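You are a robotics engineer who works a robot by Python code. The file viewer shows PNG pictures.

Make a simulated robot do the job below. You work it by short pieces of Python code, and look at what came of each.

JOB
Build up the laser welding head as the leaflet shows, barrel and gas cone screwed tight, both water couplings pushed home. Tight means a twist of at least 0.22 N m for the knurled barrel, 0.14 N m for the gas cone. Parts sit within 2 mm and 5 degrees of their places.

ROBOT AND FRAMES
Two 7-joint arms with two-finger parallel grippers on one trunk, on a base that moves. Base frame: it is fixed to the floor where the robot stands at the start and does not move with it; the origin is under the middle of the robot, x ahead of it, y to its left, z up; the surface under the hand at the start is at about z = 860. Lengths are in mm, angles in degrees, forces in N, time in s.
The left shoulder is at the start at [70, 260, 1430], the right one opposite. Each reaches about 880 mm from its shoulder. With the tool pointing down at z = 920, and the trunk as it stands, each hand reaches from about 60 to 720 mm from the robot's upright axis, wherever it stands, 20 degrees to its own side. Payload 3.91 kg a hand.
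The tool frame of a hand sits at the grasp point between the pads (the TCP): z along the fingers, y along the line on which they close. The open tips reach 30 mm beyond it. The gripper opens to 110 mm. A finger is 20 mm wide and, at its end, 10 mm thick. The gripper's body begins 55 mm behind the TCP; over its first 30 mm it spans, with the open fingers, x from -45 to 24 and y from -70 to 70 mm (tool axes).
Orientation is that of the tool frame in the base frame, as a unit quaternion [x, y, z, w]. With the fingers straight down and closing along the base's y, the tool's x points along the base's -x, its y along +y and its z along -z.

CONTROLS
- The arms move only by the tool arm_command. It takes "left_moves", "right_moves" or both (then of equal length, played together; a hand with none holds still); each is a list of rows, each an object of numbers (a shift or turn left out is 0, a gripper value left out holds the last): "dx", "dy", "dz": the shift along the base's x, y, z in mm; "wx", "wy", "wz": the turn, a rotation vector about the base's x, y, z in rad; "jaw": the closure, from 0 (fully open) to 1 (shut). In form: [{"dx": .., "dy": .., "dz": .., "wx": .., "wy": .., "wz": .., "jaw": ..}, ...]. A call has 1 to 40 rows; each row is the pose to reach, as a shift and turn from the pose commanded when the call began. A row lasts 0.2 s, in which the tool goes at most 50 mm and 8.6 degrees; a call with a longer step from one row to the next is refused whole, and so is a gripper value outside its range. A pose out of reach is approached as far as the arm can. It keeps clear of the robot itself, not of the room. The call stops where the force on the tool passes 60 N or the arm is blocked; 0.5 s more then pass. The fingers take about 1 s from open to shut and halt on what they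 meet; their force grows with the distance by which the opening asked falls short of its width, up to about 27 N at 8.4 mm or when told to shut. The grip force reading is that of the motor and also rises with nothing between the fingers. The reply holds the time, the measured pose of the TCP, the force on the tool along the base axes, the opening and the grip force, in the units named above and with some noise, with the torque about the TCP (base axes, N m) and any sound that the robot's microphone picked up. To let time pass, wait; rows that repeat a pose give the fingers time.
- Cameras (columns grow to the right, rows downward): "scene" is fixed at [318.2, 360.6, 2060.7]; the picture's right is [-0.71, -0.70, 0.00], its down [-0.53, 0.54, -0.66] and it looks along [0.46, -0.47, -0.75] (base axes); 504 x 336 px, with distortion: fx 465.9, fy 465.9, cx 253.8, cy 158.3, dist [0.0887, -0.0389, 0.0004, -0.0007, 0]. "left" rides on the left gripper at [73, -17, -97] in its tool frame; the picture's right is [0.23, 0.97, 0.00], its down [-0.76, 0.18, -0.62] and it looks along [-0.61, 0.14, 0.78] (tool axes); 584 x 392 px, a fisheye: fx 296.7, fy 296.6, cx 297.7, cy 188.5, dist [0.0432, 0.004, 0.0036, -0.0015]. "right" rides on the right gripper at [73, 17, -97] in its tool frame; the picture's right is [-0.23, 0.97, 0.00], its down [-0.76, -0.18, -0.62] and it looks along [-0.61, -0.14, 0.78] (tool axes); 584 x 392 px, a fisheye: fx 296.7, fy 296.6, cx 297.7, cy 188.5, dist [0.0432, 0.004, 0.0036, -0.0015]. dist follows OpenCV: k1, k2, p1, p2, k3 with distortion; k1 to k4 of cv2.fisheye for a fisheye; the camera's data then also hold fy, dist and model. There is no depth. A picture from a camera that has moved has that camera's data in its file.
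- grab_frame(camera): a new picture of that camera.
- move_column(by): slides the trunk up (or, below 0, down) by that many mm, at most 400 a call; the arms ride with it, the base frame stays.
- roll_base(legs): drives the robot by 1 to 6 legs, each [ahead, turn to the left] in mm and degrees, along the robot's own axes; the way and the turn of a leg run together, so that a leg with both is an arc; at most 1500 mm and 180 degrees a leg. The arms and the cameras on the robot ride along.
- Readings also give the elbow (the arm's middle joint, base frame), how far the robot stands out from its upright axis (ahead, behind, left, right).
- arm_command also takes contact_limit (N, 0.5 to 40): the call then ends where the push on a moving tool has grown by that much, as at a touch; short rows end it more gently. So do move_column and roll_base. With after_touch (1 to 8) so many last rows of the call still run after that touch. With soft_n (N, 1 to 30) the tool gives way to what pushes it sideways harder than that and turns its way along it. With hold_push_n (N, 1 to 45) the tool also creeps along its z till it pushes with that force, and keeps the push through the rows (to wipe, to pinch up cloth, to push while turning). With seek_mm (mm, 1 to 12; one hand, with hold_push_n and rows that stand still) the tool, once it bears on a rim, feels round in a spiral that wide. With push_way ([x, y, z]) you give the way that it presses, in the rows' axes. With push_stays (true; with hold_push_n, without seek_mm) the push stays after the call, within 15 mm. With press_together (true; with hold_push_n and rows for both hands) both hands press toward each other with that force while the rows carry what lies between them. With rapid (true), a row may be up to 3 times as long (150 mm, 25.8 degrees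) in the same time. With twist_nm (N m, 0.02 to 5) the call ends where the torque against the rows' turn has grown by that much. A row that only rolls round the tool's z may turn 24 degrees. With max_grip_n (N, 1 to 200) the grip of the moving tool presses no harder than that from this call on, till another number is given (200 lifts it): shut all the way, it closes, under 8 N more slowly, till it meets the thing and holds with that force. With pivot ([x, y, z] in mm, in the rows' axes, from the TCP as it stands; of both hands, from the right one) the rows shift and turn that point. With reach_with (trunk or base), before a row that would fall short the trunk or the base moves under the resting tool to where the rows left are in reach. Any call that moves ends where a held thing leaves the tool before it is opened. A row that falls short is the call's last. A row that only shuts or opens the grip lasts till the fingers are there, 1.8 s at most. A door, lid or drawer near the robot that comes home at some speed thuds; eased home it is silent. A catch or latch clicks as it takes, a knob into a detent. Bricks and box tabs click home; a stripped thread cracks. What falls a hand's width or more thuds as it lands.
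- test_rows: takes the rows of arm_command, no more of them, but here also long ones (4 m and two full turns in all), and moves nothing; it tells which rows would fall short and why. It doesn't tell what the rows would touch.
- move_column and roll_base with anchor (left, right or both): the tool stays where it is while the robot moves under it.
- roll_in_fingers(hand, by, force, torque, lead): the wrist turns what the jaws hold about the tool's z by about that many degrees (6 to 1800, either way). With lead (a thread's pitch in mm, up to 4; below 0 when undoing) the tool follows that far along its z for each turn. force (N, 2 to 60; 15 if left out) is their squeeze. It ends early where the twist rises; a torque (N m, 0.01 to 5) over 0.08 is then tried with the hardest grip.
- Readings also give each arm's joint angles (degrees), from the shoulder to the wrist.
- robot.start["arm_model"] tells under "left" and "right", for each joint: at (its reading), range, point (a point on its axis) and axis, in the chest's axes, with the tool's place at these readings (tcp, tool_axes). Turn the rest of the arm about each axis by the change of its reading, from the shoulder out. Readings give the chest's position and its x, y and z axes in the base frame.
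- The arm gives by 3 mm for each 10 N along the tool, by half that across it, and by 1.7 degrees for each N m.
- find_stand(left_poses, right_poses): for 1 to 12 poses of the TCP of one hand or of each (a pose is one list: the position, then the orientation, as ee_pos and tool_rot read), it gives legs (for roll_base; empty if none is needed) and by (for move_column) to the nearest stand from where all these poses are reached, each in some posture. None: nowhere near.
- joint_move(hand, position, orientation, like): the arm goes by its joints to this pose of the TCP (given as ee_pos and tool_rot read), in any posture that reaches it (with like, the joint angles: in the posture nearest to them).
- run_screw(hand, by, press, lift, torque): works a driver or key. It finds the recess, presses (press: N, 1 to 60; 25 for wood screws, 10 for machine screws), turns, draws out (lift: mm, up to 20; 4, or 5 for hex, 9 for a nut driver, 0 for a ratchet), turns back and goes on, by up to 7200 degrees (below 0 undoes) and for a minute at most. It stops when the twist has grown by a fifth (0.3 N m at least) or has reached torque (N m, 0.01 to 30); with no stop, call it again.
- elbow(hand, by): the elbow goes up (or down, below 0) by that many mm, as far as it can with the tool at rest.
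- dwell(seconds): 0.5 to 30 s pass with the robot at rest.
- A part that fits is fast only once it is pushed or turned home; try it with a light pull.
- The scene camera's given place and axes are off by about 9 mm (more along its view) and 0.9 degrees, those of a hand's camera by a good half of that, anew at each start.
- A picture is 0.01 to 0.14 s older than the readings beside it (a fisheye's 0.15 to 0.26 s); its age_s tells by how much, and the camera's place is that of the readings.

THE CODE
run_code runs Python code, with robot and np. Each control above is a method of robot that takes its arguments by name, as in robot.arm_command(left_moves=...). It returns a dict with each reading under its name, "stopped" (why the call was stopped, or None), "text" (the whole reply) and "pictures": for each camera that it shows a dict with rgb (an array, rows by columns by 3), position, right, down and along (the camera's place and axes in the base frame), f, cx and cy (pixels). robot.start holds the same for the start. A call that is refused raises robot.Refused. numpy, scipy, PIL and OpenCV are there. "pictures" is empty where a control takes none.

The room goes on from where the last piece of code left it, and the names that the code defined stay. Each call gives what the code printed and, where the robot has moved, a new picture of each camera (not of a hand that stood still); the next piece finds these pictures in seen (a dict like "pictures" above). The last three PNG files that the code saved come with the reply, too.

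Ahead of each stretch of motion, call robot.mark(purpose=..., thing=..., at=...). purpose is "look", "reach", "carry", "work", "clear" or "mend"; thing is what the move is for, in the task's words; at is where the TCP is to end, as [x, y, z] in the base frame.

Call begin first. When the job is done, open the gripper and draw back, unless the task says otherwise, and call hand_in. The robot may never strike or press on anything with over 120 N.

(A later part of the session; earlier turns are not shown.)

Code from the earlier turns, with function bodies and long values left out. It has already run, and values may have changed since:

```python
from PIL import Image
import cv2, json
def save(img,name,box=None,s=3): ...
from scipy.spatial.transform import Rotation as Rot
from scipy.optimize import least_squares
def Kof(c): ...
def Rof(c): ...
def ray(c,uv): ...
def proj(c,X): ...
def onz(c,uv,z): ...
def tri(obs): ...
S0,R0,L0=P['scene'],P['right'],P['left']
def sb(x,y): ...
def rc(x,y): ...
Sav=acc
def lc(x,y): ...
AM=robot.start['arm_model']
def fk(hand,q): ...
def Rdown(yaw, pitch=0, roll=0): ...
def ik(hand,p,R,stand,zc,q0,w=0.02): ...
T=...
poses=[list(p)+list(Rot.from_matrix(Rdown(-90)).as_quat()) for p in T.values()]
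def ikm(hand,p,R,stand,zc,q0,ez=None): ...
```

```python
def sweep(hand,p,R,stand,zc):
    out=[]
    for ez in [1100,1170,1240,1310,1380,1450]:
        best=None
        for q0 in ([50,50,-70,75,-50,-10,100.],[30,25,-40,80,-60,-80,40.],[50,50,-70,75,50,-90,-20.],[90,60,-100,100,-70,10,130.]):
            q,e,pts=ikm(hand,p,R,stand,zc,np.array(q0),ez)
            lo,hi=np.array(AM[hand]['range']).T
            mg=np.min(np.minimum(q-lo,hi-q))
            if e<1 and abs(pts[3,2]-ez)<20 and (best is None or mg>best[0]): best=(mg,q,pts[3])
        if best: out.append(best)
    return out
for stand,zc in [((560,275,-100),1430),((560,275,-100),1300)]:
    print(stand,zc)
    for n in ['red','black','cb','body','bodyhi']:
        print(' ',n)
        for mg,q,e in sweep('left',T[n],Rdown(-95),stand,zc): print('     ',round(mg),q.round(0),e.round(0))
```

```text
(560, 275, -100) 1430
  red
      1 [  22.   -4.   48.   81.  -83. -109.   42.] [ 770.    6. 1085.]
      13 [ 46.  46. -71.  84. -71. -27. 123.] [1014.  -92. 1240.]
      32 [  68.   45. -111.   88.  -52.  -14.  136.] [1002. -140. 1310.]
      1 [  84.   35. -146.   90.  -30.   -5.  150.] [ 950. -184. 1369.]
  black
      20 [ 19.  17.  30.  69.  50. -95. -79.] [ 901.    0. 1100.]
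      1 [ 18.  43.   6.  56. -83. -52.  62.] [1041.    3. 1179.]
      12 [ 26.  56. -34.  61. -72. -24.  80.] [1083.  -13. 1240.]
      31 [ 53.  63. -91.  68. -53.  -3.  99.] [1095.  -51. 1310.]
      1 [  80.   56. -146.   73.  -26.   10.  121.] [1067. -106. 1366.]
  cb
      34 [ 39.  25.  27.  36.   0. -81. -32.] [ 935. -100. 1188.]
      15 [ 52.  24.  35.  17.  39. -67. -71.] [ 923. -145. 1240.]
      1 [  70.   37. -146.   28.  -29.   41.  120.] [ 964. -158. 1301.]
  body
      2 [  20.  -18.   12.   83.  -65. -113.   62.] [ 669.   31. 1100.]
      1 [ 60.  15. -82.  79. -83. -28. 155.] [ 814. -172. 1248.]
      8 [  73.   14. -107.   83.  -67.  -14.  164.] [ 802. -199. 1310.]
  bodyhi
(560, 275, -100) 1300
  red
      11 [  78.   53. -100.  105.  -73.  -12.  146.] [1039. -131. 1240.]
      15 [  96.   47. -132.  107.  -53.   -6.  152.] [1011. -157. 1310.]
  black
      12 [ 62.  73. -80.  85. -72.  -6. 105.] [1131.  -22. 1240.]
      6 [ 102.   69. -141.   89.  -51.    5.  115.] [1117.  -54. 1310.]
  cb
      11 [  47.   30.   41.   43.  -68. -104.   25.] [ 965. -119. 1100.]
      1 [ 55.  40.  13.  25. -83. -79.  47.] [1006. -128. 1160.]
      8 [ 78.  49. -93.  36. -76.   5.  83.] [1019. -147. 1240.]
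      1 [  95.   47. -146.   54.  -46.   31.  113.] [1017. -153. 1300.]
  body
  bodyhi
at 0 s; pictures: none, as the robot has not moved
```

```python
def adj(c,x):
    d=dict(c);R=Rot.from_rotvec(np.radians(x[3:6])).as_matrix()@Rof(c)
    d['position']=c['position']+x[:3];d['right'],d['down'],d['along']=R.T;return d
F={'red':[(0,sb(436,472)),(1,rc(763,888)),(2,lc(326,614))],'tip':[(0,sb(517,357)),(1,rc(617,985)),(2,lc(135,652))],
 'tc':[(0,sb(655,410)),(1,rc(470,830)),(2,lc(60,438))],'rp':[(0,sb(857,799)),(1,rc(833,250))],'bore':[(0,sb(797,723)),(1,rc(825,393))],
 'bp':[(0,sb(738,673)),(2,lc(150,47))],'pc':[(0,sb(765,610)),(1,rc(593,548)),(2,lc(102,100))],'bc':[(0,sb(765,623)),(1,rc(705,548)),(2,lc(80,76))],
 'green':[(0,sb(271,394)),(1,rc(810,1018))],'post':[(0,sb(810,325)),(1,rc(170,830))],'scr':[(0,sb(640,727)),(2,lc(346,120))],'door':[(0,(178,283)),(2,(217,133))]}
names=list(F);C0=[S0,R0,L0]
def res(x):
    cs=[adj(C0[i],x[6*i:6*i+6]) for i in range(3)];X=x[18:].reshape(-1,3);r=[]
    for n,Xi in zip(names,X):
        for i,uv in F[n]: r+=list((proj(cs[i],Xi)-uv)/(0.6 if n not in('door','post') else 2))
    r+=list(x[:18]/np.array([6,6,6,.55,.55,.55]+[3,3,3,.3,.3,.3]*2))
    r.append((X[names.index('rp'),2]-X[names.index('bp'),2])/1);r.append(X[-1,2]/10);r.append((X[names.index('post'),2]-860)/5)
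    return np.array(r)
X0=[onz(S0,F[n][0][1],880 if n!='door' else 0) for n in names]
s=least_squares(res,np.r_[np.zeros(18),np.ravel(X0)],loss='soft_l1')
print(s.x[:18].reshape(3,6),np.abs(s.fun).max())
for n,X in zip(names,s.x[18:].reshape(-1,3)): print(n,X)
S1=adj(S0,s.x[:6])
for n,p in dict(black=(197,265),blue=(316,253),green=(271,394),barrel=(416,315),cb=(321,165),cr=(361,203),t1=(78,262),t2=(352,107),t3=(655,410)).items(): print(n,onz(S1,sb(*p),875))
for p in [(162,170),(247,123),(449,298),(420,330)]: print(onz(S1,p,860))
for z in [1000,1050,1100]:
    print(z,[onz(S1,p,z) for p in [(232,82),(319,160),(321,170),(374,137)]])
print('handle',[onz(S1,(135,180),z) for z in (900,1000,1100)])
```

```text
[[-0.67 -3.87 -0.27 -1.34  0.41 -0.29]
 [-1.32 -0.09  0.34 -0.08 -0.02  0.06]
 [ 1.54  0.94 -0.07  0.13 -0.05  0.06]] 2.5749390836611026
red [ 848.72 -237.69  879.54]
tip [ 857.56 -316.47  914.21]
tc [ 787.12 -371.68  873.62]
rp [ 535.05 -226.8   924.24]
bore [ 578.96 -233.63  931.28]
bp [ 623.2  -239.18  924.27]
pc [ 648.16 -305.38  881.96]
bc [ 632.02 -273.24  921.9 ]
green [ 960.89 -206.45  880.24]
post [ 765.53 -505.48  859.32]
scr [ 652.18 -195.09  886.2 ]
door [1280.9  -175.08    0.49]
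black [1073.54 -246.12  875.  ]
blue [1026.22 -308.11  875.  ]
green [ 964.39 -209.54  875.  ]
barrel [ 944.06 -317.95  875.  ]
cb [1079.29 -364.08  875.  ]
cr [1036.11 -359.47  875.  ]
t1 [1129.81 -193.12  875.  ]
t2 [1102.78 -416.79  875.  ]
t3 [ 787.32 -370.25  875.  ]
[1233.94 -178.77  860.  ]
[1195.02 -544.89  860.  ]
[ 325.08 -448.04  860.  ]
[ 334.68 -314.3   860.  ]
1000 [array([1279.36, -551.62, 1000.  ]), array([ 822.78, -480.9 , 1000.  ]), array([ 793.1 , -453.61, 1000.  ]), array([ 761.42, -683.69, 1000.  ])]
1050 [array([1234.  , -508.79, 1050.  ]), array([ 798.96, -441.4 , 1050.  ]), array([ 770.68, -415.4 , 1050.  ]), array([ 740.49, -634.63, 1050.  ])]
1100 [array([1188.65, -465.96, 1100.  ]), array([ 775.13, -401.91, 1100.  ]), array([ 748.26, -377.19, 1100.  ]), array([ 719.56, -585.57, 1100.  ])]
handle [array([1230.02,  -74.78,  900.  ]), array([1151.38,  -37.59, 1000.  ]), array([1072.75,   -0.41, 1100.  ])]
at 0 s; pictures: none, as the robot has not moved
```

```python
import time
def fkJ(hand,q):
    m=AM[hand];R=np.eye(3);t=np.zeros(3);pts=[];ax=[]
    for a,p,q0,qi in zip(m['axis'],m['point'],m['at'],q):
        a=np.array(a);p=np.array(p);th=np.radians(qi-q0)
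        pts.append(R@p+t);ax.append(R@a)
        K=np.array([[0,-a[2],a[1]],[a[2],0,-a[0]],[-a[1],a[0],0]]);Ri=np.eye(3)+np.sin(th)*K+(1-np.cos(th))*K@K
        t=R@(p-Ri@p)+t;R=R@Ri
    tcp=R@np.array(m['tcp'])+t;pts=np.array(pts);ax=np.array(ax)
    J=np.r_[np.cross(ax,tcp-pts).T,200*ax.T]*np.pi/180
    return tcp,R@np.array(m['tool_axes']).T,pts,J
def ikf(hand,p,R,stand,zc,q0,n=60):
    Rb=Rot.from_euler('z',stand[2],degrees=True).as_matrix();o=np.array([stand[0],stand[1],zc])
    pl=Rb.T@(np.array(p)-o);Rl=Rb.T@R;lo,hi=np.array(AM[hand]['range']).T;q=np.array(q0,float)
    for i in range(n):
        t,Rr,pts,J=fkJ(hand,q)
        e=np.r_[pl-t,200*Rot.from_matrix(Rl@Rr.T).as_rotvec()]
        Ji=J.T@np.linalg.inv(J@J.T+0.05*np.eye(6))
        g=np.exp(-(q-lo)/12)-np.exp(-(hi-q)/12);g[6]*=0.3
        dq=Ji@e+((np.eye(7)-Ji@J)@g*40 if i<n-8 else 0)
        dq*=min(1,12/max(1e-9,np.abs(dq).max()));q=np.clip(q+dq,lo,hi)
    return q,np.linalg.norm(e),pts@Rb.T+o,np.min(np.minimum(q-lo,hi-q)[:6])
T=dict(red=(849,-238,895),black=(1072,-243,895),cb=(1075,-360,925),barrel=(944,-318,1000),body=(579,-233,960),bodyhi=(579,-233,1080),rport=(535,-227,970))
t0=time.time()
for x in (480,530,580):
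  for hd in (-95,-110,-125):
    for zc in (1430,1350):
        y=-60+(365-0.146*(x-476))/0.989
        o=[]
        for n,p in T.items():
            q,e,pts,mg=ikf('left',p,Rdown(-70),(x,y,hd),zc,[60,50,-100,80,-55,-10,120.],40)
            o.append(f"{n}:{mg:.0f}/{q[6]:.0f}/{pts[3,0]:.0f}" if e<2 else f"{n}:X{e:.0f}")
        print(x,round(y),hd,zc,' '.join(o))
print(time.time()-t0)
```

```text
480 308 -95 1430 red:29/142/942 black:24/119/943 cb:X115 barrel:24/129/932 body:X5 bodyhi:X47 rport:X12
480 308 -95 1350 red:25/151/966 black:27/114/1000 cb:X119 barrel:19/133/953 body:X33 bodyhi:X67 rport:X44
480 308 -110 1430 red:34/145/959 black:42/118/979 cb:X31 barrel:25/132/967 body:X35 bodyhi:X91 rport:X52
480 308 -110 1350 red:26/152/982 black:32/117/1015 cb:3/131/900 barrel:16/134/983 body:X77 bodyhi:X110 rport:X94
480 308 -125 1430 red:52/150/932 black:51/141/947 cb:X11 barrel:35/134/953 body:X58 bodyhi:X113 rport:X83
480 308 -125 1350 red:41/152/957 black:47/137/966 cb:25/121/900 barrel:24/134/968 body:X99 bodyhi:X132 rport:X124
530 301 -95 1430 red:28/149/973 black:33/118/1023 cb:X105 barrel:24/138/981 body:X9 bodyhi:X57 rport:X13
530 301 -95 1350 red:23/158/995 black:27/124/1062 cb:X50 barrel:19/142/998 body:X41 bodyhi:X77 rport:X48
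530 301 -110 1430 red:32/152/992 black:41/124/1042 cb:12/135/928 barrel:24/140/1011 body:X47 bodyhi:X107 rport:X61
530 301 -110 1350 red:25/160/1011 black:31/125/1071 cb:27/116/972 barrel:16/144/1026 body:X92 bodyhi:X126 rport:X104
530 301 -125 1430 red:47/155/971 black:53/141/999 cb:31/129/940 barrel:33/141/1000 body:X79 bodyhi:X137 rport:X100
530 301 -125 1350 red:36/159/995 black:48/138/1020 cb:33/118/978 barrel:21/142/1016 body:X123 bodyhi:X156 rport:X142
580 294 -95 1430 red:26/155/999 black:32/126/1082 cb:X51 barrel:23/146/1021 body:X9 bodyhi:X61 rport:X10
580 294 -95 1350 red:22/165/1018 black:26/133/1113 cb:16/124/981 barrel:20/151/1035 body:X44 bodyhi:X82 rport:X45
580 294 -110 1430 red:29/159/1018 black:40/130/1094 cb:34/123/1001 barrel:24/149/1049 body:X54 bodyhi:X117 rport:X63
580 294 -110 1350 red:23/169/1034 black:30/133/1120 cb:25/124/1045 barrel:16/153/1063 body:X101 bodyhi:X137 rport:X108
580 294 -125 1430 red:41/160/1005 black:53/143/1050 cb:44/129/1009 barrel:30/148/1043 body:X95 bodyhi:X155 rport:X111
580 294 -125 1350 red:31/168/1026 black:50/141/1072 cb:32/126/1040 barrel:17/150/1060 body:X140 bodyhi:X174 rport:X154
1.4907031059265137
at 0 s; pictures: none, as the robot has not moved
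```

```python
for x in (530,580,630):
  for hd in (-85,-95,-105,-115):
    for zc in (1430,1370):
        y=-60+(365-0.146*(x-476))/0.989
        o=[]
        for n,p in T.items():
            q,e,pts,mg=ikf('left',p,Rdown(-150),(x,y,hd),zc,[60,50,-100,80,-55,-10,60.],50)
            o.append(f"{n}:{mg:.0f}/{q[6]:.0f}/{pts[3,0]:.0f}" if e<2 else f"{n}:X{e:.0f}")
        print(x,round(y),hd,zc,' '.join(o))
```

```text
530 301 -85 1430 red:28/65/942 black:19/43/966 cb:X147 barrel:23/51/927 body:15/94/748 bodyhi:17/108/765 rport:9/95/709
530 301 -85 1370 red:26/73/964 black:27/39/1018 cb:X150 barrel:21/56/952 body:17/102/759 bodyhi:18/112/768 rport:11/104/720
530 301 -95 1430 red:30/71/971 black:34/39/1023 cb:X107 barrel:24/58/981 body:24/105/768 bodyhi:24/117/778 rport:23/108/728
530 301 -95 1370 red:27/78/988 black:29/43/1055 cb:X73 barrel:21/62/995 body:24/112/774 bodyhi:24/120/781 rport:23/115/733
530 301 -105 1430 red:32/73/985 black:38/42/1042 cb:X11 barrel:25/61/1005 body:25/112/776 bodyhi:23/124/783 rport:25/116/734
530 301 -105 1370 red:28/79/1002 black:31/44/1066 cb:15/42/945 barrel:20/63/1017 body:24/119/780 bodyhi:23/127/787 rport:24/123/737
530 301 -115 1430 red:37/74/988 black:48/48/1035 cb:23/49/936 barrel:25/60/1013 body:25/117/778 bodyhi:22/129/785 rport:25/122/733
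530 301 -115 1370 red:30/79/1005 black:41/47/1057 cb:31/37/972 barrel:17/62/1026 body:23/124/781 bodyhi:20/132/790 rport:23/129/736
580 294 -85 1430 red:27/72/968 black:31/42/1043 cb:X144 barrel:23/60/977 body:8/93/750 bodyhi:11/110/770 rport:1/93/704
580 294 -85 1370 red:26/80/987 black:27/48/1079 cb:X133 barrel:21/65/995 body:10/103/763 bodyhi:11/114/773 rport:3/103/721
580 294 -95 1430 red:29/78/994 black:33/47/1082 cb:X51 barrel:24/66/1020 body:23/107/771 bodyhi:23/120/781 rport:16/108/730
580 294 -95 1370 red:26/85/1009 black:28/52/1106 cb:11/49/971 barrel:21/70/1032 body:23/114/777 bodyhi:24/123/785 rport:17/116/737
580 294 -105 1430 red:31/81/1009 black:37/49/1095 cb:25/46/982 barrel:25/69/1042 body:25/116/778 bodyhi:24/127/784 rport:24/119/736
580 294 -105 1370 red:27/88/1022 black:31/52/1116 cb:27/43/1024 barrel:20/72/1053 body:24/122/781 bodyhi:24/131/789 rport:24/125/739
580 294 -115 1430 red:35/81/1013 black:47/53/1087 cb:36/44/1012 barrel:25/69/1051 body:25/122/777 bodyhi:23/133/782 rport:25/126/733
580 294 -115 1370 red:29/88/1028 black:39/54/1107 cb:28/44/1042 barrel:17/71/1063 body:24/128/779 bodyhi:22/137/788 rport:24/132/735
630 286 -85 1430 red:27/78/988 black:30/50/1099 cb:X134 barrel:23/68/1014 body:X17 bodyhi:3/109/772 rport:X106
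630 286 -85 1370 red:25/87/1005 black:27/57/1125 cb:X42 barrel:22/73/1028 body:2/102/763 bodyhi:4/114/777 rport:X64
630 286 -95 1430 red:28/84/1012 black:32/55/1129 cb:15/54/996 barrel:24/74/1051 body:15/107/773 bodyhi:17/121/785 rport:8/106/730
630 286 -95 1370 red:26/92/1024 black:28/60/1150 cb:25/48/1042 barrel:22/78/1061 body:16/115/780 bodyhi:17/125/788 rport:10/115/739
630 286 -105 1430 red:30/88/1025 black:36/57/1140 cb:31/48/1053 barrel:25/77/1072 body:24/118/780 bodyhi:24/130/786 rport:23/119/738
630 286 -105 1370 red:26/96/1036 black:30/61/1159 cb:26/52/1083 barrel:20/81/1082 body:24/125/783 bodyhi:24/133/791 rport:23/126/742
630 286 -115 1430 red:33/89/1030 black:45/59/1133 cb:34/51/1071 barrel:25/77/1082 body:25/125/777 bodyhi:23/137/782 rport:24/128/735
630 286 -115 1370 red:27/97/1042 black:37/61/1152 cb:28/53/1095 barrel:18/81/1094 body:24/132/779 bodyhi:23/140/787 rport:24/134/736
at 0 s; pictures: none, as the robot has not moved
```

```python
ST={'r':robot.start}
LOG=[]
def upd(r,show=True,hand='left'):
    ST['r']=r
    if show:
        print('t',r['time'],'stop:',r['stopped'],'|',hand,np.array(r[hand+'_ee_pos']),'F',r[hand+'_contact_force'],'T',r[hand+'_torque'],'gap',r[hand+'_finger_gap'],'gf',r[hand+'_finger_force'],'q',r[hand+'_joint angles'],'elb',r[hand+'_elbow'])
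        ex=[l for l in r['text'].split('\n') if not l.startswith(('left_','right_','time','trunk','robot x','stands','chest'))]
        if ex: print('   ',ex)
    return r
def pose(hand='left',r=None):
    r=r or ST['r'];return np.array(r[hand+'_ee_pos'],float),Rot.from_quat(r[hand+'_tool_rot']).as_matrix()
def mkrows(p0,R0_,way,v=40,w=7.5,jaw=None,ease=True,smooth=True):
    # way: list of (p,R); rows along the (corner-rounded) path
    Ps=[p0]+[np.array(p,float) for p,_ in way];Rs=[R0_]+[R for _,R in way]
    rv=[Rot.from_matrix(R@R0_.T).as_rotvec() for R in Rs]
    cost=[max(np.linalg.norm(Ps[i+1]-Ps[i])/v,np.degrees(np.linalg.norm(Rot.from_matrix(Rs[i+1]@Rs[i].T).as_rotvec()))/w,1e-3) for i in range(len(way))]
    cs=np.r_[0,np.cumsum(cost)];tot=cs[-1]
    n=max(1,int(np.ceil(tot+(1.2 if ease and tot>1.5 else 0))))
    wt=np.ones(n)
    if ease and n>=3: wt[0]=0.5;wt[-1]=0.35
    ss=np.cumsum(wt)/wt.sum()*tot;rows=[]
    for s in ss:
        i=min(np.searchsorted(cs,s-1e-9)-1,len(way)-1);i=max(i,0);u=(s-cs[i])/cost[i]
        p=Ps[i]+u*(Ps[i+1]-Ps[i])
        R=Rot.from_rotvec(u*Rot.from_matrix(Rs[i+1]@Rs[i].T).as_rotvec()).as_matrix()@Rs[i]
        d=p-p0;a=Rot.from_matrix(R@R0_.T).as_rotvec()
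        row=dict(dx=float(d[0]),dy=float(d[1]),dz=float(d[2]),wx=float(a[0]),wy=float(a[1]),wz=float(a[2]))
        if jaw is not None: row['jaw']=float(jaw)
        rows.append(row)
    return rows
def go(way,hand='left',v=40,w=7.5,jaw=None,test=False,hold=0,**kw):
    p0,R0_=pose(hand);rows=mkrows(p0,R0_,way,v,w,jaw);rows+=[dict(rows[-1]) for _ in range(hold)]
    if test: return robot.test_rows(**{hand+'_moves':rows})['text']
    return upd(robot.arm_command(**{hand+'_moves':rows},**kw),hand=hand)
way=[((460,150,1170),Rdown(0,45))]
tt=go(way,test=True);print(tt)
```

```text
left hand would fall short: row 1, 2, 3, 4, 5, 6, 7, 8 (row 1: joint 6 at its end (1 is at the shoulder); short by 8.0 mm and 1.0 degrees; another posture of the arm reaches the last pose; with reach_with the robot looks for a place from which the rows are in reach)
at 0 s; pictures: scene
```

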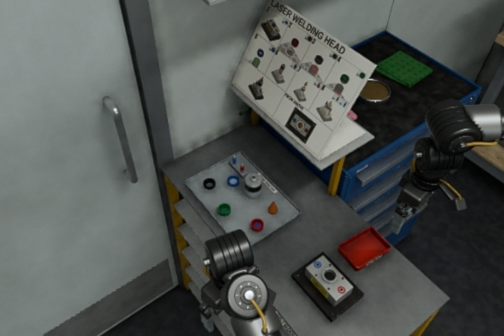

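```python
print([onz(L0,(u,0),0).round(0) for u in (250,300,350,400,450,500,550,583)])
print([onz(R0,(u,0),0).round(0) for u in (0,60,120,180,520,583)])
for p,pt in [((540,170,1090),45),((560,170,1120),55),((520,200,1070),40),((500,200,1040),25)]:
    print(p,pt,go([(p,Rdown(0,pt))],test=True))
for p in [(400,180,1130),(450,150,1130)]:
    print(ikf('left',p,Rdown(-40),(0,0,0),1430,[60,50,-100,80,-55,-10,60.]))
```

```text
[array([ 665., -116.,    0.]), array([627.,  71.,   0.]), array([578., 256.,   0.]), array([516., 445.,   0.]), array([437., 647.,   0.]), array([337., 870.,   0.]), array([ 208., 1129.,    0.]), array([ 100., 1329.,    0.])]
[array([ -108., -1758.,     0.]), array([   93., -1385.,     0.]), array([  237., -1085.,     0.]), array([ 344., -827.,    0.]), array([584., 627.,   0.]), array([ 573., 1050.,    0.])]
(540, 170, 1090) 45 every row is in reach
(560, 170, 1120) 55 every row is in reach
(520, 200, 1070) 40 every row is in reach
(500, 200, 1040) 25 left hand would fall short: row 1, 2, 3, 4, 5, 6, 7 (row 1: the arm would meet the robot's body; short by 14.0 mm and 2.0 degrees; another posture of the arm reaches the last pose; with reach_with the robot looks for a place from which the rows are in reach)
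(array([ 105.98,   22.67, -122.27,  128.64,  -60.64,   -3.78,  150.75]), np.float64(2.8433724863090886e-13), array([[  69.7 ,  188.1 , 1430.  ],
       [  69.69,  260.4 , 1429.99],
       [ 170.34,  304.2 , 1458.82],
       [ 419.64,  382.07, 1512.94],
       [ 404.95,  179.06, 1397.39],
       [ 399.91,  180.03, 1320.  ],
       [ 399.93,  180.03, 1265.  ]]), np.float64(15.357331051802078))
(array([ 105.31,   18.25, -121.23,  116.36,  -60.26,    1.96,  144.57]), np.float64(4.5323506836980936e-13), array([[  69.7 ,  188.1 , 1430.  ],
       [  69.69,  260.4 , 1429.99],
       [ 173.62,  296.02, 1458.44],
       [ 428.56,  353.79, 1511.49],
       [ 447.29,  150.22, 1397.51],
       [ 449.91,  150.03, 1320.01],
       [ 449.93,  150.03, 1265.  ]]), np.float64(23.743461669577123))
at 0 s; pictures: scene
```

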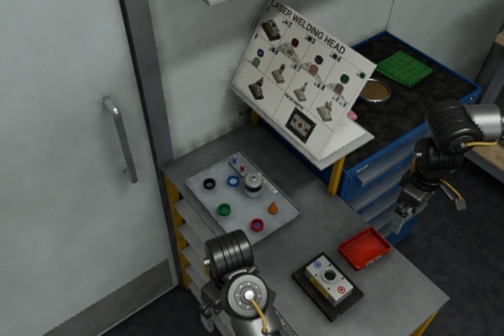

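```python
def quat(R): return [float(x) for x in Rot.from_matrix(R).as_quat()]
p=(450,170,1130);R=Rdown(-45)
q,e,pts,mg=ikf('left',p,R,(0,0,0),1430,[100,20,-120,115,-60,0,140.]);print(q,e,pts[3])
robot.mark(purpose='reach',thing='parts tray (draw the arm in for the drive)',at=list(p))
r=upd(robot.joint_move(hand='left',position=list(p),orientation=quat(R),like=[float(x) for x in q]))
print(r['stands out'])
if r['stopped'] is None:
    robot.mark(purpose='reach',thing='parts tray (drive to the front of the bench)',at=[598,-185,1130])
    r=upd(robot.roll_base(legs=[[-30,75]]));print(r['robot x, y, heading'],r['stands out'])
```

```text
[ 105.45   21.32 -121.73  117.49  -60.59    1.39  137.47] 1.664378820155684e-13 [ 423.04  373.46 1510.68]
t 3.6 stop: None | left [ 449.2  169.9 1129.1] F [-0.3, -0.1, -0.1] T [0.0, 0.04, 0.0] gap 110.2 gf 0.1 q [103.0, 22.4, -118.5, 117.1, -63.8, 0.7, 136.9] elb [422.2, 381.7, 1497.5]
[554.0, 284.0, 452.0, 613.0]
t 7.5 stop: None | left [ -80.9  458.7 1130.8] F [-0.1, -1.1, -1.0] T [-0.01, 0.0, -0.01] gap 110.2 gf 0.0 q [103.1, 22.4, -118.4, 117.1, -63.9, 0.7, 137.0] elb [-289.3, 485.3, 1499.4]
[-17.6, -17.6, 76.5] [553.0, 284.0, 452.0, 614.0]
at 8 s; pictures: scene, right, left
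```

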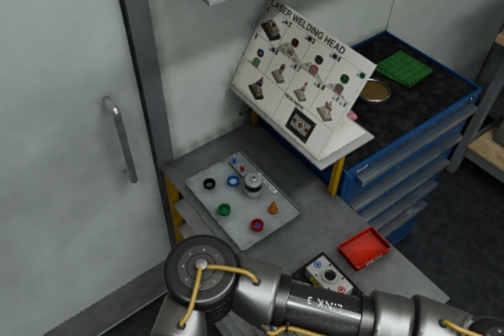

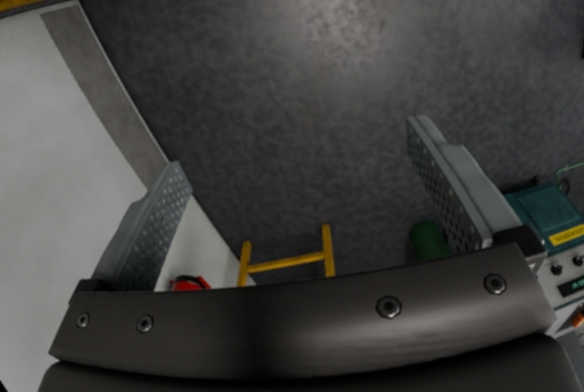

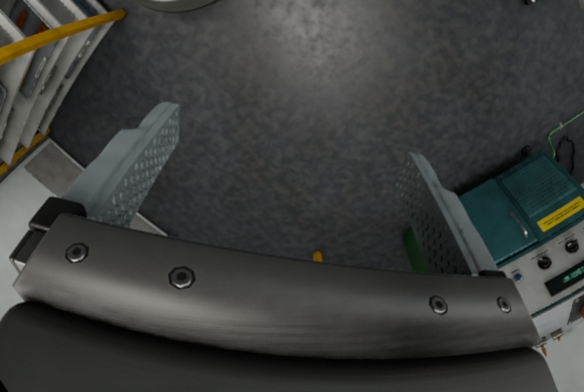

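```python
L1,R1=seen['left'],seen['right']
save(L1['rgb'],'a.png',None,2.5)
print('base',[onz(L1,p,z).round(0) for p in [(145,5),(180,10),(215,2)] for z in (100,250)])
print('bench leg',onz(L1,(124,14),0),onz(L1,(48,133),0))
print('machine',[onz(L1,p,0).round(0) for p in [(527,150),(455,192),(560,165),(530,2)]],[onz(R1,p,0).round(0) for p in [(535,180),(583,55)]])
print(tri([(L1,(517,277)),(R1,(545,281))]),tri([(L1,(545,262)),(R1,(557,270))]),tri([(L1,(537,224)),(R1,(550,238))]),tri([(L1,(542,153)),(R1,(553,183))]))
```

```text
base [array([283.,  13., 100.]), array([228.,  66., 250.]), array([214., 140., 100.]), array([167., 175., 250.]), array([107., 226., 100.]), array([ 75., 250., 250.])]
bench leg [409.28 -81.8    0.  ] [1273.75 -202.22    0.  ]
machine [array([-565., 1822.,    0.]), array([ -67., 1756.,    0.]), array([-750., 2137.,    0.]), array([-904., 1077.,    0.])] [array([-543., 1854.,    0.]), array([-894., 1089.,    0.])]
(array([-125.85, 1642.28,  715.5 ]), [21.902380453054782, 21.90238045305471]) (array([-269.37, 1786.39,  646.97]), [8.231563362971592, 8.231563362971519]) (array([-334.46, 1777.29,  465.83]), [8.599424357796625, 8.599424357796671]) (array([-606.96, 1806.79,  108.58]), [9.472234287304053, 9.472234287304213])
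at 8 s; pictures: a.png
```

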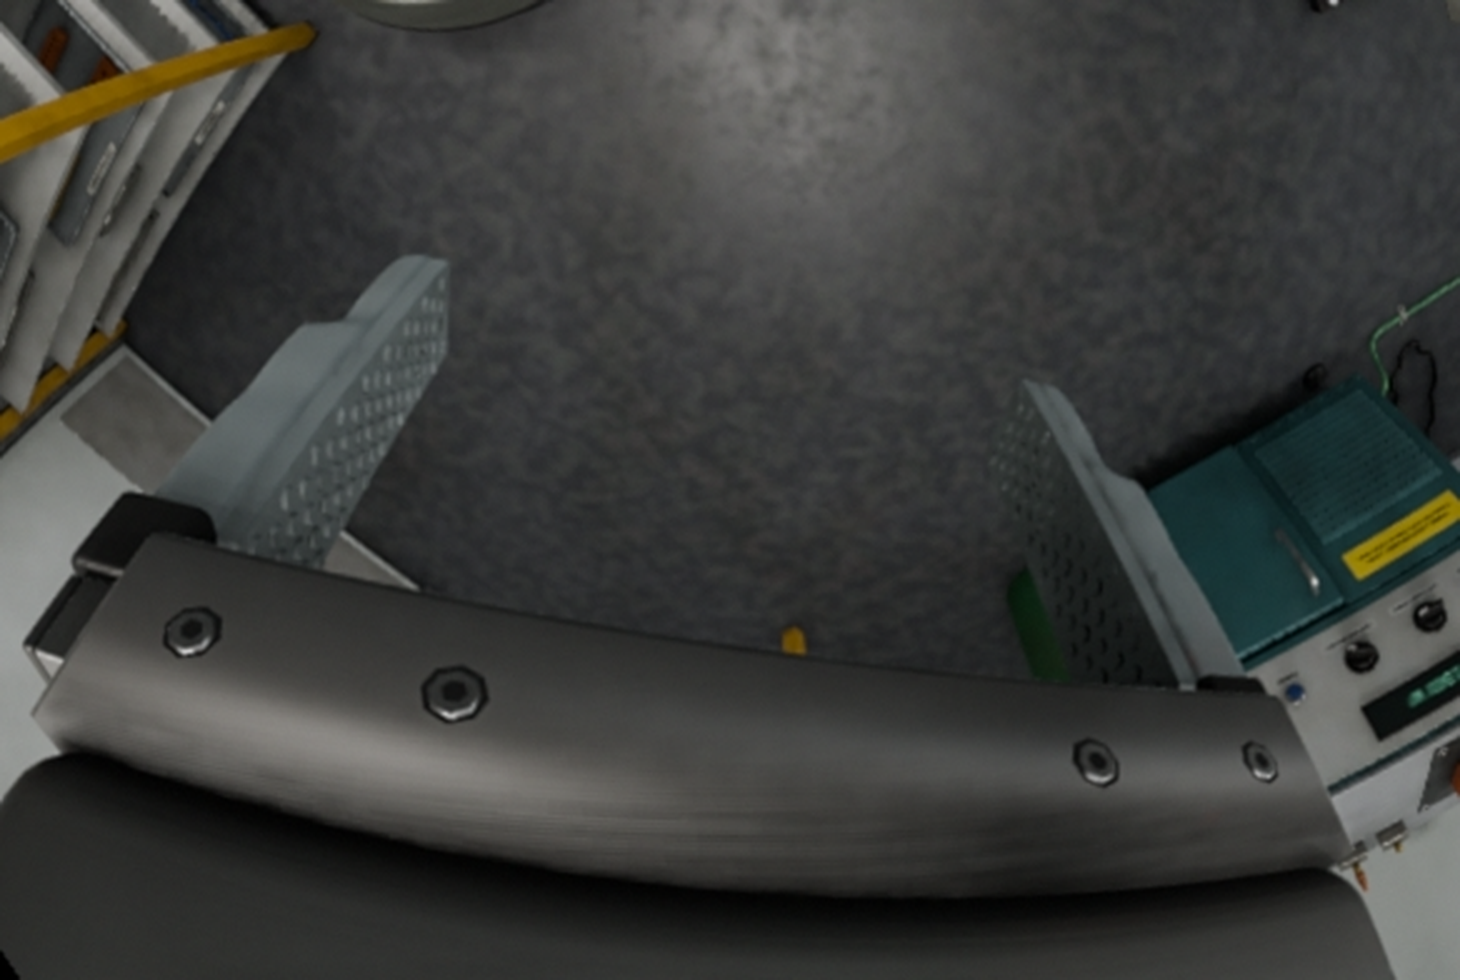

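```python
robot.mark(purpose='reach',thing='parts tray (drive to the front of the bench)',at=[603,-190,1130])
r=upd(robot.roll_base(legs=[[762,-98.6],[0,-86]]));print(r['robot x, y, heading'],r['stands out'],r['chest position'],r['right_ee_pos'])
```

```text
t 16.2 stop: None | left [ 587.5 -199.8 1129.6] F [0.6, 0.0, -0.2] T [-0.02, -0.02, 0.02] gap 110.2 gf 0.0 q [102.9, 22.5, -118.2, 117.1, -64.1, 0.7, 136.9] elb [793.3, -243.8, 1497.4]
    ['cut short: leg 1']
[574.3, 280.7, -109.0] [553.0, 284.0, 452.0, 614.0] [572.6, 282.2, 1431.9] [52.0, -66.3, 1165.3]
at 16 s; pictures: scene, right, left
```

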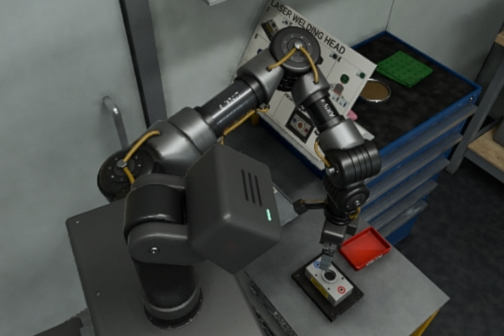

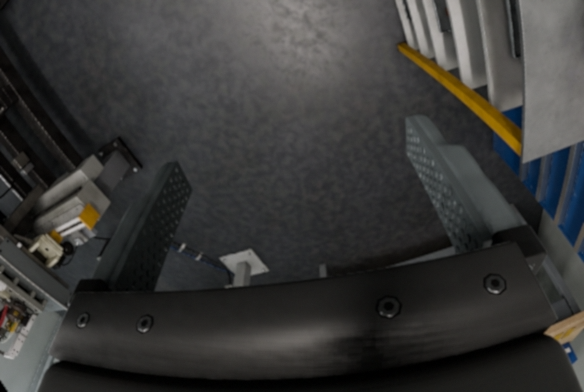

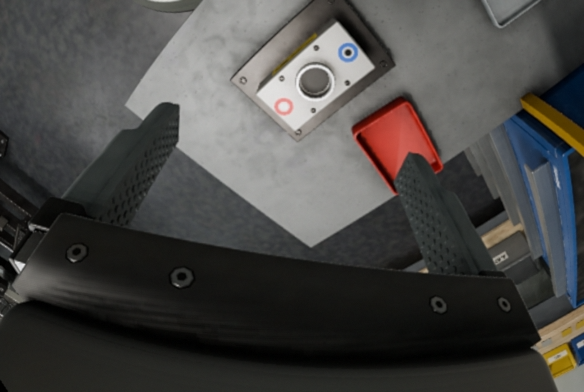

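```python
print(r['text'])
V={}
def snap(name,hand='left',n=6):
    rs=[robot.grab_frame(camera=hand) for i in range(n)]
    ps=[x['pictures'][hand] for x in rs]
    c=dict(ps[-1]);c['img']=np.mean([x['rgb'].astype(float) for x in ps],0)
    c['rgb']=np.clip(c['img']+.5,0,255).astype(np.uint8)
    for k in ('position','right','down','along'): c[k]=np.mean([x[k] for x in ps],0)
    c['sd']=np.std([x['position'] for x in ps],0)
    c['tcp'],c['Rt']=pose(hand)
    V[name]=c;return c
c=snap('b0');print(c['sd'],c['position'],c['tcp']+c['Rt']@np.array([73,-17,-97]),c['Rt'].T@(c['position']-c['tcp']),c['Rt'].T@Rof(c))
print(robot.grab_frame(camera='left').keys())
save(c['rgb'],'a.png',(220,0,450,200),5)
```

```text
time: 16.2
left_ee_pos: [587.5, -199.8, 1129.6]
left_tool_rot: [0.974, 0.225, 0.001, -0.001]
left_contact_force: [0.6, 0.0, -0.2]
left_torque: [-0.02, -0.02, 0.02]
left_finger_gap: 110.2
left_finger_force: 0.0
left_joint angles: [102.9, 22.5, -118.2, 117.1, -64.1, 0.7, 136.9]
left_elbow: [793.3, -243.8, 1497.4]
right_ee_pos: [52.0, -66.3, 1165.3]
right_tool_rot: [0.815, 0.58, 0.001, 0.001]
right_contact_force: [-0.1, 0.1, 0.4]
right_torque: [-0.02, -0.01, 0.0]
right_finger_gap: 110.3
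right_finger_force: 0.1
right_joint angles: [96.7, 51.7, -100.7, 103.5, -83.7, 2.8, 141.6]
right_elbow: [-42.9, 143.8, 1457.7]
trunk travel left (down, up): [-943.0, -3.0]
robot x, y, heading: [574.3, 280.7, -109.0]
stands out: [553.0, 284.0, 452.0, 614.0]
chest position: [572.6, 282.2, 1431.9]
chest axes: [[-0.3255, -0.9456, 0.0], [0.9456, -0.3255, 0.0005], [-0.0004, 0.0002, 1.0]]
cut short: leg 1
[0. 0. 0.] [ 645.  -152.5 1227.7] [ 645.5  -152.74 1226.8 ] [ 72.66 -17.43 -97.9 ] [[ 0.23 -0.76 -0.61]
 [ 0.97  0.18  0.14]
 [ 0.   -0.62  0.78]]
dict_keys(['stopped', 'text', 'taken', 'pictures'])
at 16 s; pictures: a.png
```

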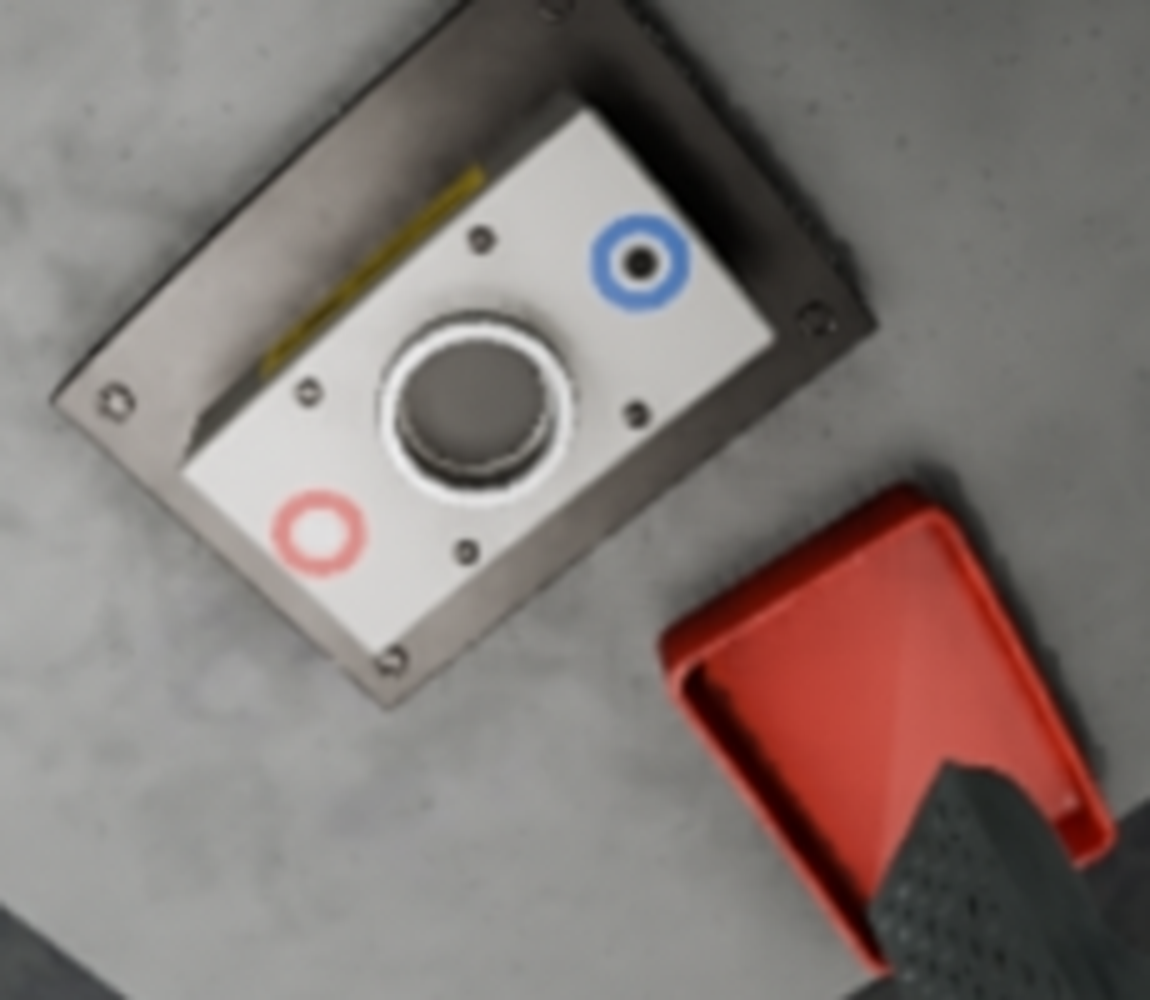

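```python
def sa(x,y): return (220+x/6-.5,y/6-.5)
BL=onz(S1,sa(72,493),1065);BR=onz(S1,sa(598,962),1065);ex=(BR-BL)/np.linalg.norm(BR-BL)
d=ray(S1,sa(941,395));t=((BR-S1['position'])@ex)/(d@ex);TR=S1['position']+t*d
ey=(TR-BR)/np.linalg.norm(TR-BR);nn=np.cross(ex,ey);print(BL,BR,TR,nn)
def onplane(c,uv,p0,n):
    d=ray(c,uv);return c['position']+d*((p0-c['position'])@n)/(d@n)
items=[onplane(S1,sa(*p),BR,nn) for p in [(305,180),(440,275),(585,380),(735,495),(230,345),(355,440),(490,555),(635,670),(225,540),(483,750)]]
print(np.array(items))
MOUNT_p=np.array([73,-17,-97.]);MOUNT_R=np.array([[0.23,0.97,0],[-0.76,0.18,-0.62],[-0.61,0.14,0.78]]).T
MOUNT_R=Rot.from_quat([0,1,0,0]).as_matrix().T@Rof(L0)
def camat(p,R,base=L0):
    c=dict(base);c['position']=np.array(p)+R@MOUNT_p;c['right'],c['down'],c['along']=(R@MOUNT_R).T;return c
STAND=(572.6,282.2,-109.0)
ims=[]
for p,yaw,pt in [((965,-370,1350),-112,50),((950,-390,1330),-112,45)]:
    R=Rdown(yaw,pt);c=camat(p,R);im=V['b0']['rgb'].copy()
    for i,uv in enumerate(proj(c,np.array(items))): cv2.circle(im,tuple(int(x) for x in uv),25,(255,255,0),1);cv2.putText(im,str(i+1),tuple(int(x) for x in uv),0,.5,(255,0,0),2)
    ims.append(im);print(ikf('left',p,R,STAND,1432,ST['r']['left_joint angles']),go([(p,R)],test=True))
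Image.fromarray(np.vstack(ims)).save('a.png')
```

```text
[1222.83 -495.96 1065.  ] [ 791.88 -430.4  1065.  ] [ 768.92 -581.29 1329.43] [0.13 0.86 0.5 ]
[[1149.17 -595.11 1254.02]
 [1044.28 -580.18 1255.78]
 [ 939.49 -564.59 1256.39]
 [ 838.12 -548.22 1254.75]
 [1154.88 -548.73 1173.09]
 [1052.66 -534.41 1175.2 ]
 [ 947.22 -517.04 1172.92]
 [ 844.67 -501.68 1173.33]
 [1106.95 -498.08 1098.83]
 [ 902.43 -469.63 1103.38]]
(array([ 96.19,  94.27, -74.91, 111.42, -61.5 ,  -5.07, 103.76]), np.float64(5.595499649236117e-13), array([[ 727.76,  155.06, 1432.  ],
       [ 796.12,  131.53, 1432.  ],
       [ 905.88,  102.69, 1431.04],
       [1154.75,    7.17, 1440.08],
       [1047.47, -183.61, 1523.  ],
       [1019.51, -234.98, 1472.07],
       [1003.73, -274.06, 1436.72]]), np.float64(22.495014040839564)) every row is in reach
(array([109.36,  88.45, -90.33, 107.04, -64.65,  -5.98, 104.62]), np.float64(3.89881585350158e-13), array([[ 727.76,  155.06, 1432.  ],
       [ 796.13,  131.53, 1431.99],
       [ 902.47,   91.92, 1432.95],
       [1140.29,  -28.21, 1445.35],
       [1027.47, -219.09, 1520.3 ],
       [1000.31, -265.36, 1464.3 ],
       [ 985.75, -301.43, 1425.41]]), np.float64(19.353583290997733)) every row is in reach
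at 16 s; pictures: scene, a.png
```

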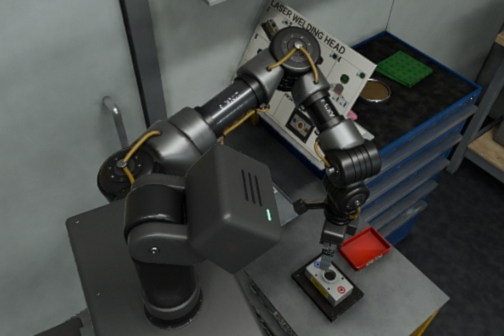

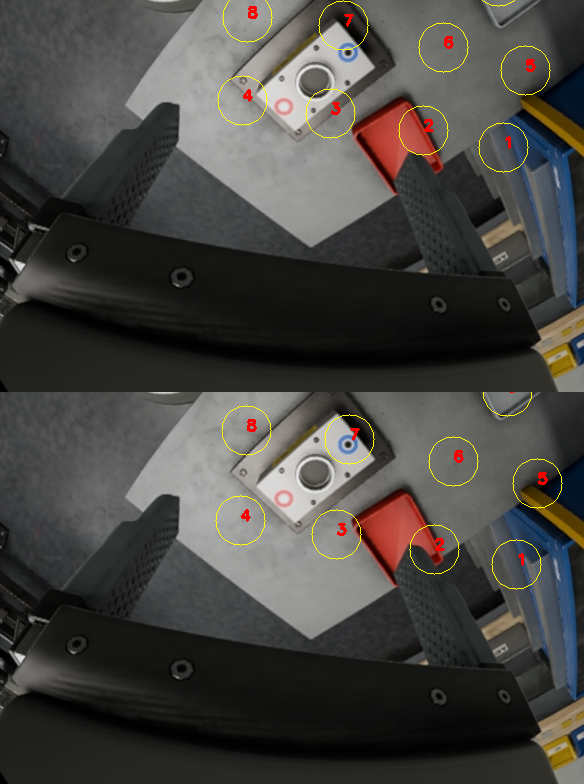

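```python
p=(945,-385,1315);R=Rdown(-101,41)
print(proj(camat(p,R),np.array(items)).round(0).tolist())
tt=go([(p,R)],test=True);print(tt)
if tt.startswith('every'):
    robot.mark(purpose='look',thing='leaflet',at=list(p))
    go([(p,R)],v=45)
    c=snap('leaf',n=10)
    # rectify
    W,H=500,340;s=3
    gx,gy=np.meshgrid(np.arange(W*s)/s-30,H-20-np.arange(H*s)/s)
    X=BL+gx[...,None]*ex+gy[...,None]*ey
    uv=proj(c,X.reshape(-1,3)).reshape(H*s,W*s,2).astype(np.float32)
    im=cv2.remap(c['img'].astype(np.float32),uv[...,0],uv[...,1],cv2.INTER_LANCZOS4)
    Image.fromarray(np.clip(im,0,255).astype(np.uint8)).save('a.png')
```

```text
[[471.0, 196.0], [397.0, 183.0], [304.0, 166.0], [208.0, 147.0], [494.0, 123.0], [420.0, 101.0], [324.0, 74.0], [220.0, 56.0], [474.0, 37.0], [288.0, -14.0]]
every row is in reach
t 19.1 stop: stopped in row 12 (left hand): the arm was blocked (forearm on something outside); the commanded pose is now the measured one | left [ 923.4 -372.4 1305.1] F [0.5, 0.3, -1.1] T [-0.01, -0.02, -0.01] gap 110.2 gf 0.1 q [127.0, 83.1, -112.2, 114.0, -70.1, -12.8, 122.7] elb [1127.2, -51.6, 1466.5]
    ["left joints allow a turn about the tool's z of: [290.0, -50.0]", 'the left forearm leant on something, up to 23 N', 'stops so far: 1', 'stopped in row 12 (left hand): the arm was blocked (forearm on something outside); the commanded pose is now the measured one']
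at 19 s; pictures: scene, left, a.png
```

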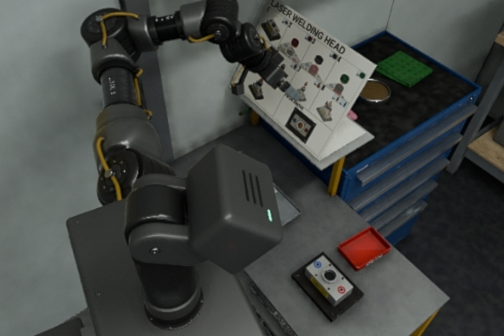

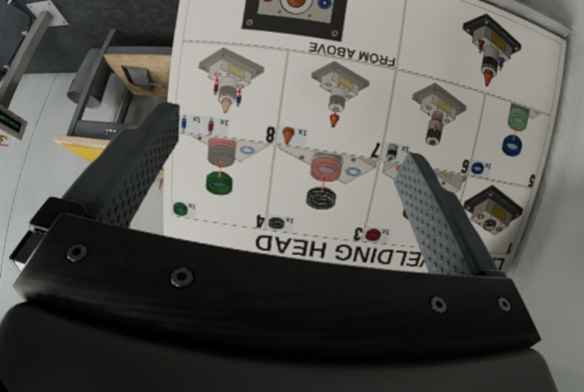

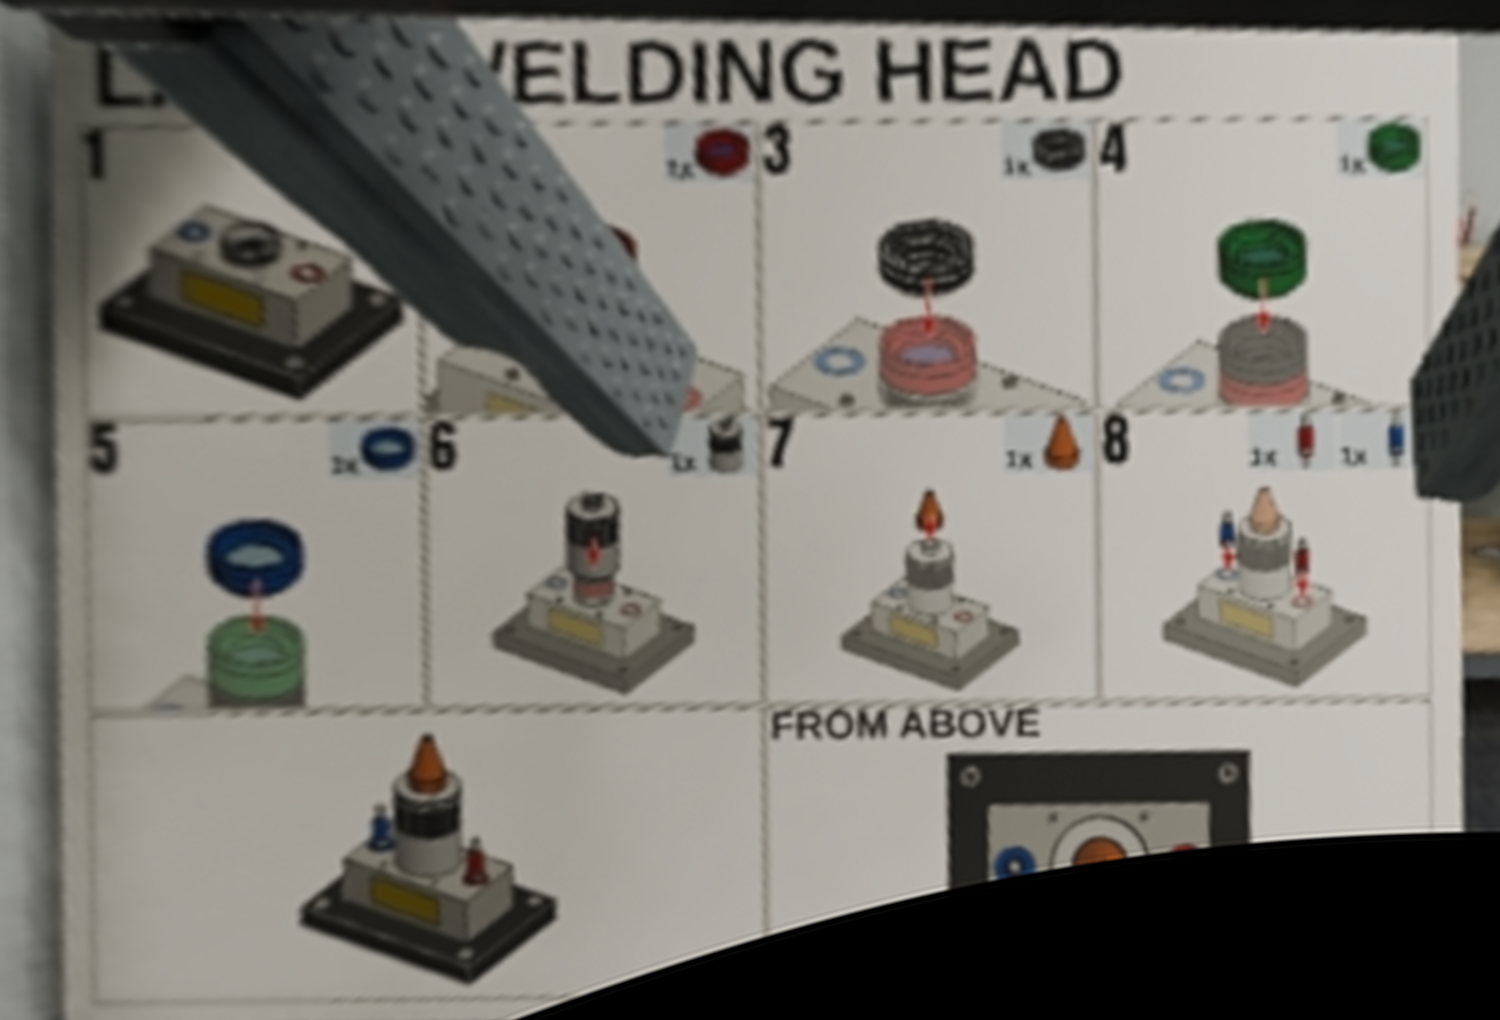

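```python
def armpts(r=None,hand='left'):
    r=r or ST['r'];A=np.array(r['chest axes']).T
    return fk(hand,r[hand+'_joint angles'])[2]@A.T+np.array(r['chest position'])
ap=armpts();print(ap, proj(S1,ap))
for z in (1400,1450,1500,1550,1600,1650): print(z,[onz(S1,p,z) for p in [(210,5),(203,0),(226,0)]])
acc=np.mean([robot.grab_frame(camera='scene')['pictures']['scene']['rgb'].astype(float) for i in range(8)],0)
a=np.clip(acc*1.4,0,255).astype(np.uint8)[0:110,70:300];b=np.clip(Sav*1.4,0,255).astype(np.uint8)[0:110,70:300]
save(np.vstack([a,b]),'a.png',None,6)
c=V['leaf']
save(c['rgb'][::-1,::-1].copy(),'b.png',(170,150,420,350),6)
save(c['rgb'][::-1,::-1].copy(),'c.png',(0,150,230,392),5)
```

```text
[[ 726.99  154.28 1432.36]
 [ 795.36  130.77 1432.41]
 [ 898.37   83.85 1440.64]
 [1125.77  -52.91 1467.73]
 [ 971.94 -221.61 1519.33]
 [ 949.17 -257.04 1454.21]
 [ 941.46 -290.51 1411.25]] [[150.66 219.47]
 [136.99 187.62]
 [123.22 139.33]
 [110.8   44.05]
 [217.09  21.94]
 [237.    46.27]
 [249.77  57.63]]
1400 [array([1188.67, -390.72, 1400.  ]), array([1220.19, -394.01, 1400.  ]), array([1177.92, -439.25, 1400.  ])]
1450 [array([1122.72, -334.13, 1450.  ]), array([1151.85, -337.17, 1450.  ]), array([1112.78, -378.99, 1450.  ])]
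1500 [array([1056.77, -277.54, 1500.  ]), array([1083.51, -280.33, 1500.  ]), array([1047.64, -318.73, 1500.  ])]
1550 [array([ 990.81, -220.95, 1550.  ]), array([1015.17, -223.5 , 1550.  ]), array([ 982.5 , -258.47, 1550.  ])]
1600 [array([ 924.86, -164.36, 1600.  ]), array([ 946.83, -166.66, 1600.  ]), array([ 917.37, -198.2 , 1600.  ])]
1650 [array([ 858.91, -107.78, 1650.  ]), array([ 878.49, -109.82, 1650.  ]), array([ 852.23, -137.94, 1650.  ])]
at 19 s; pictures: a.png, b.png, c.png
```

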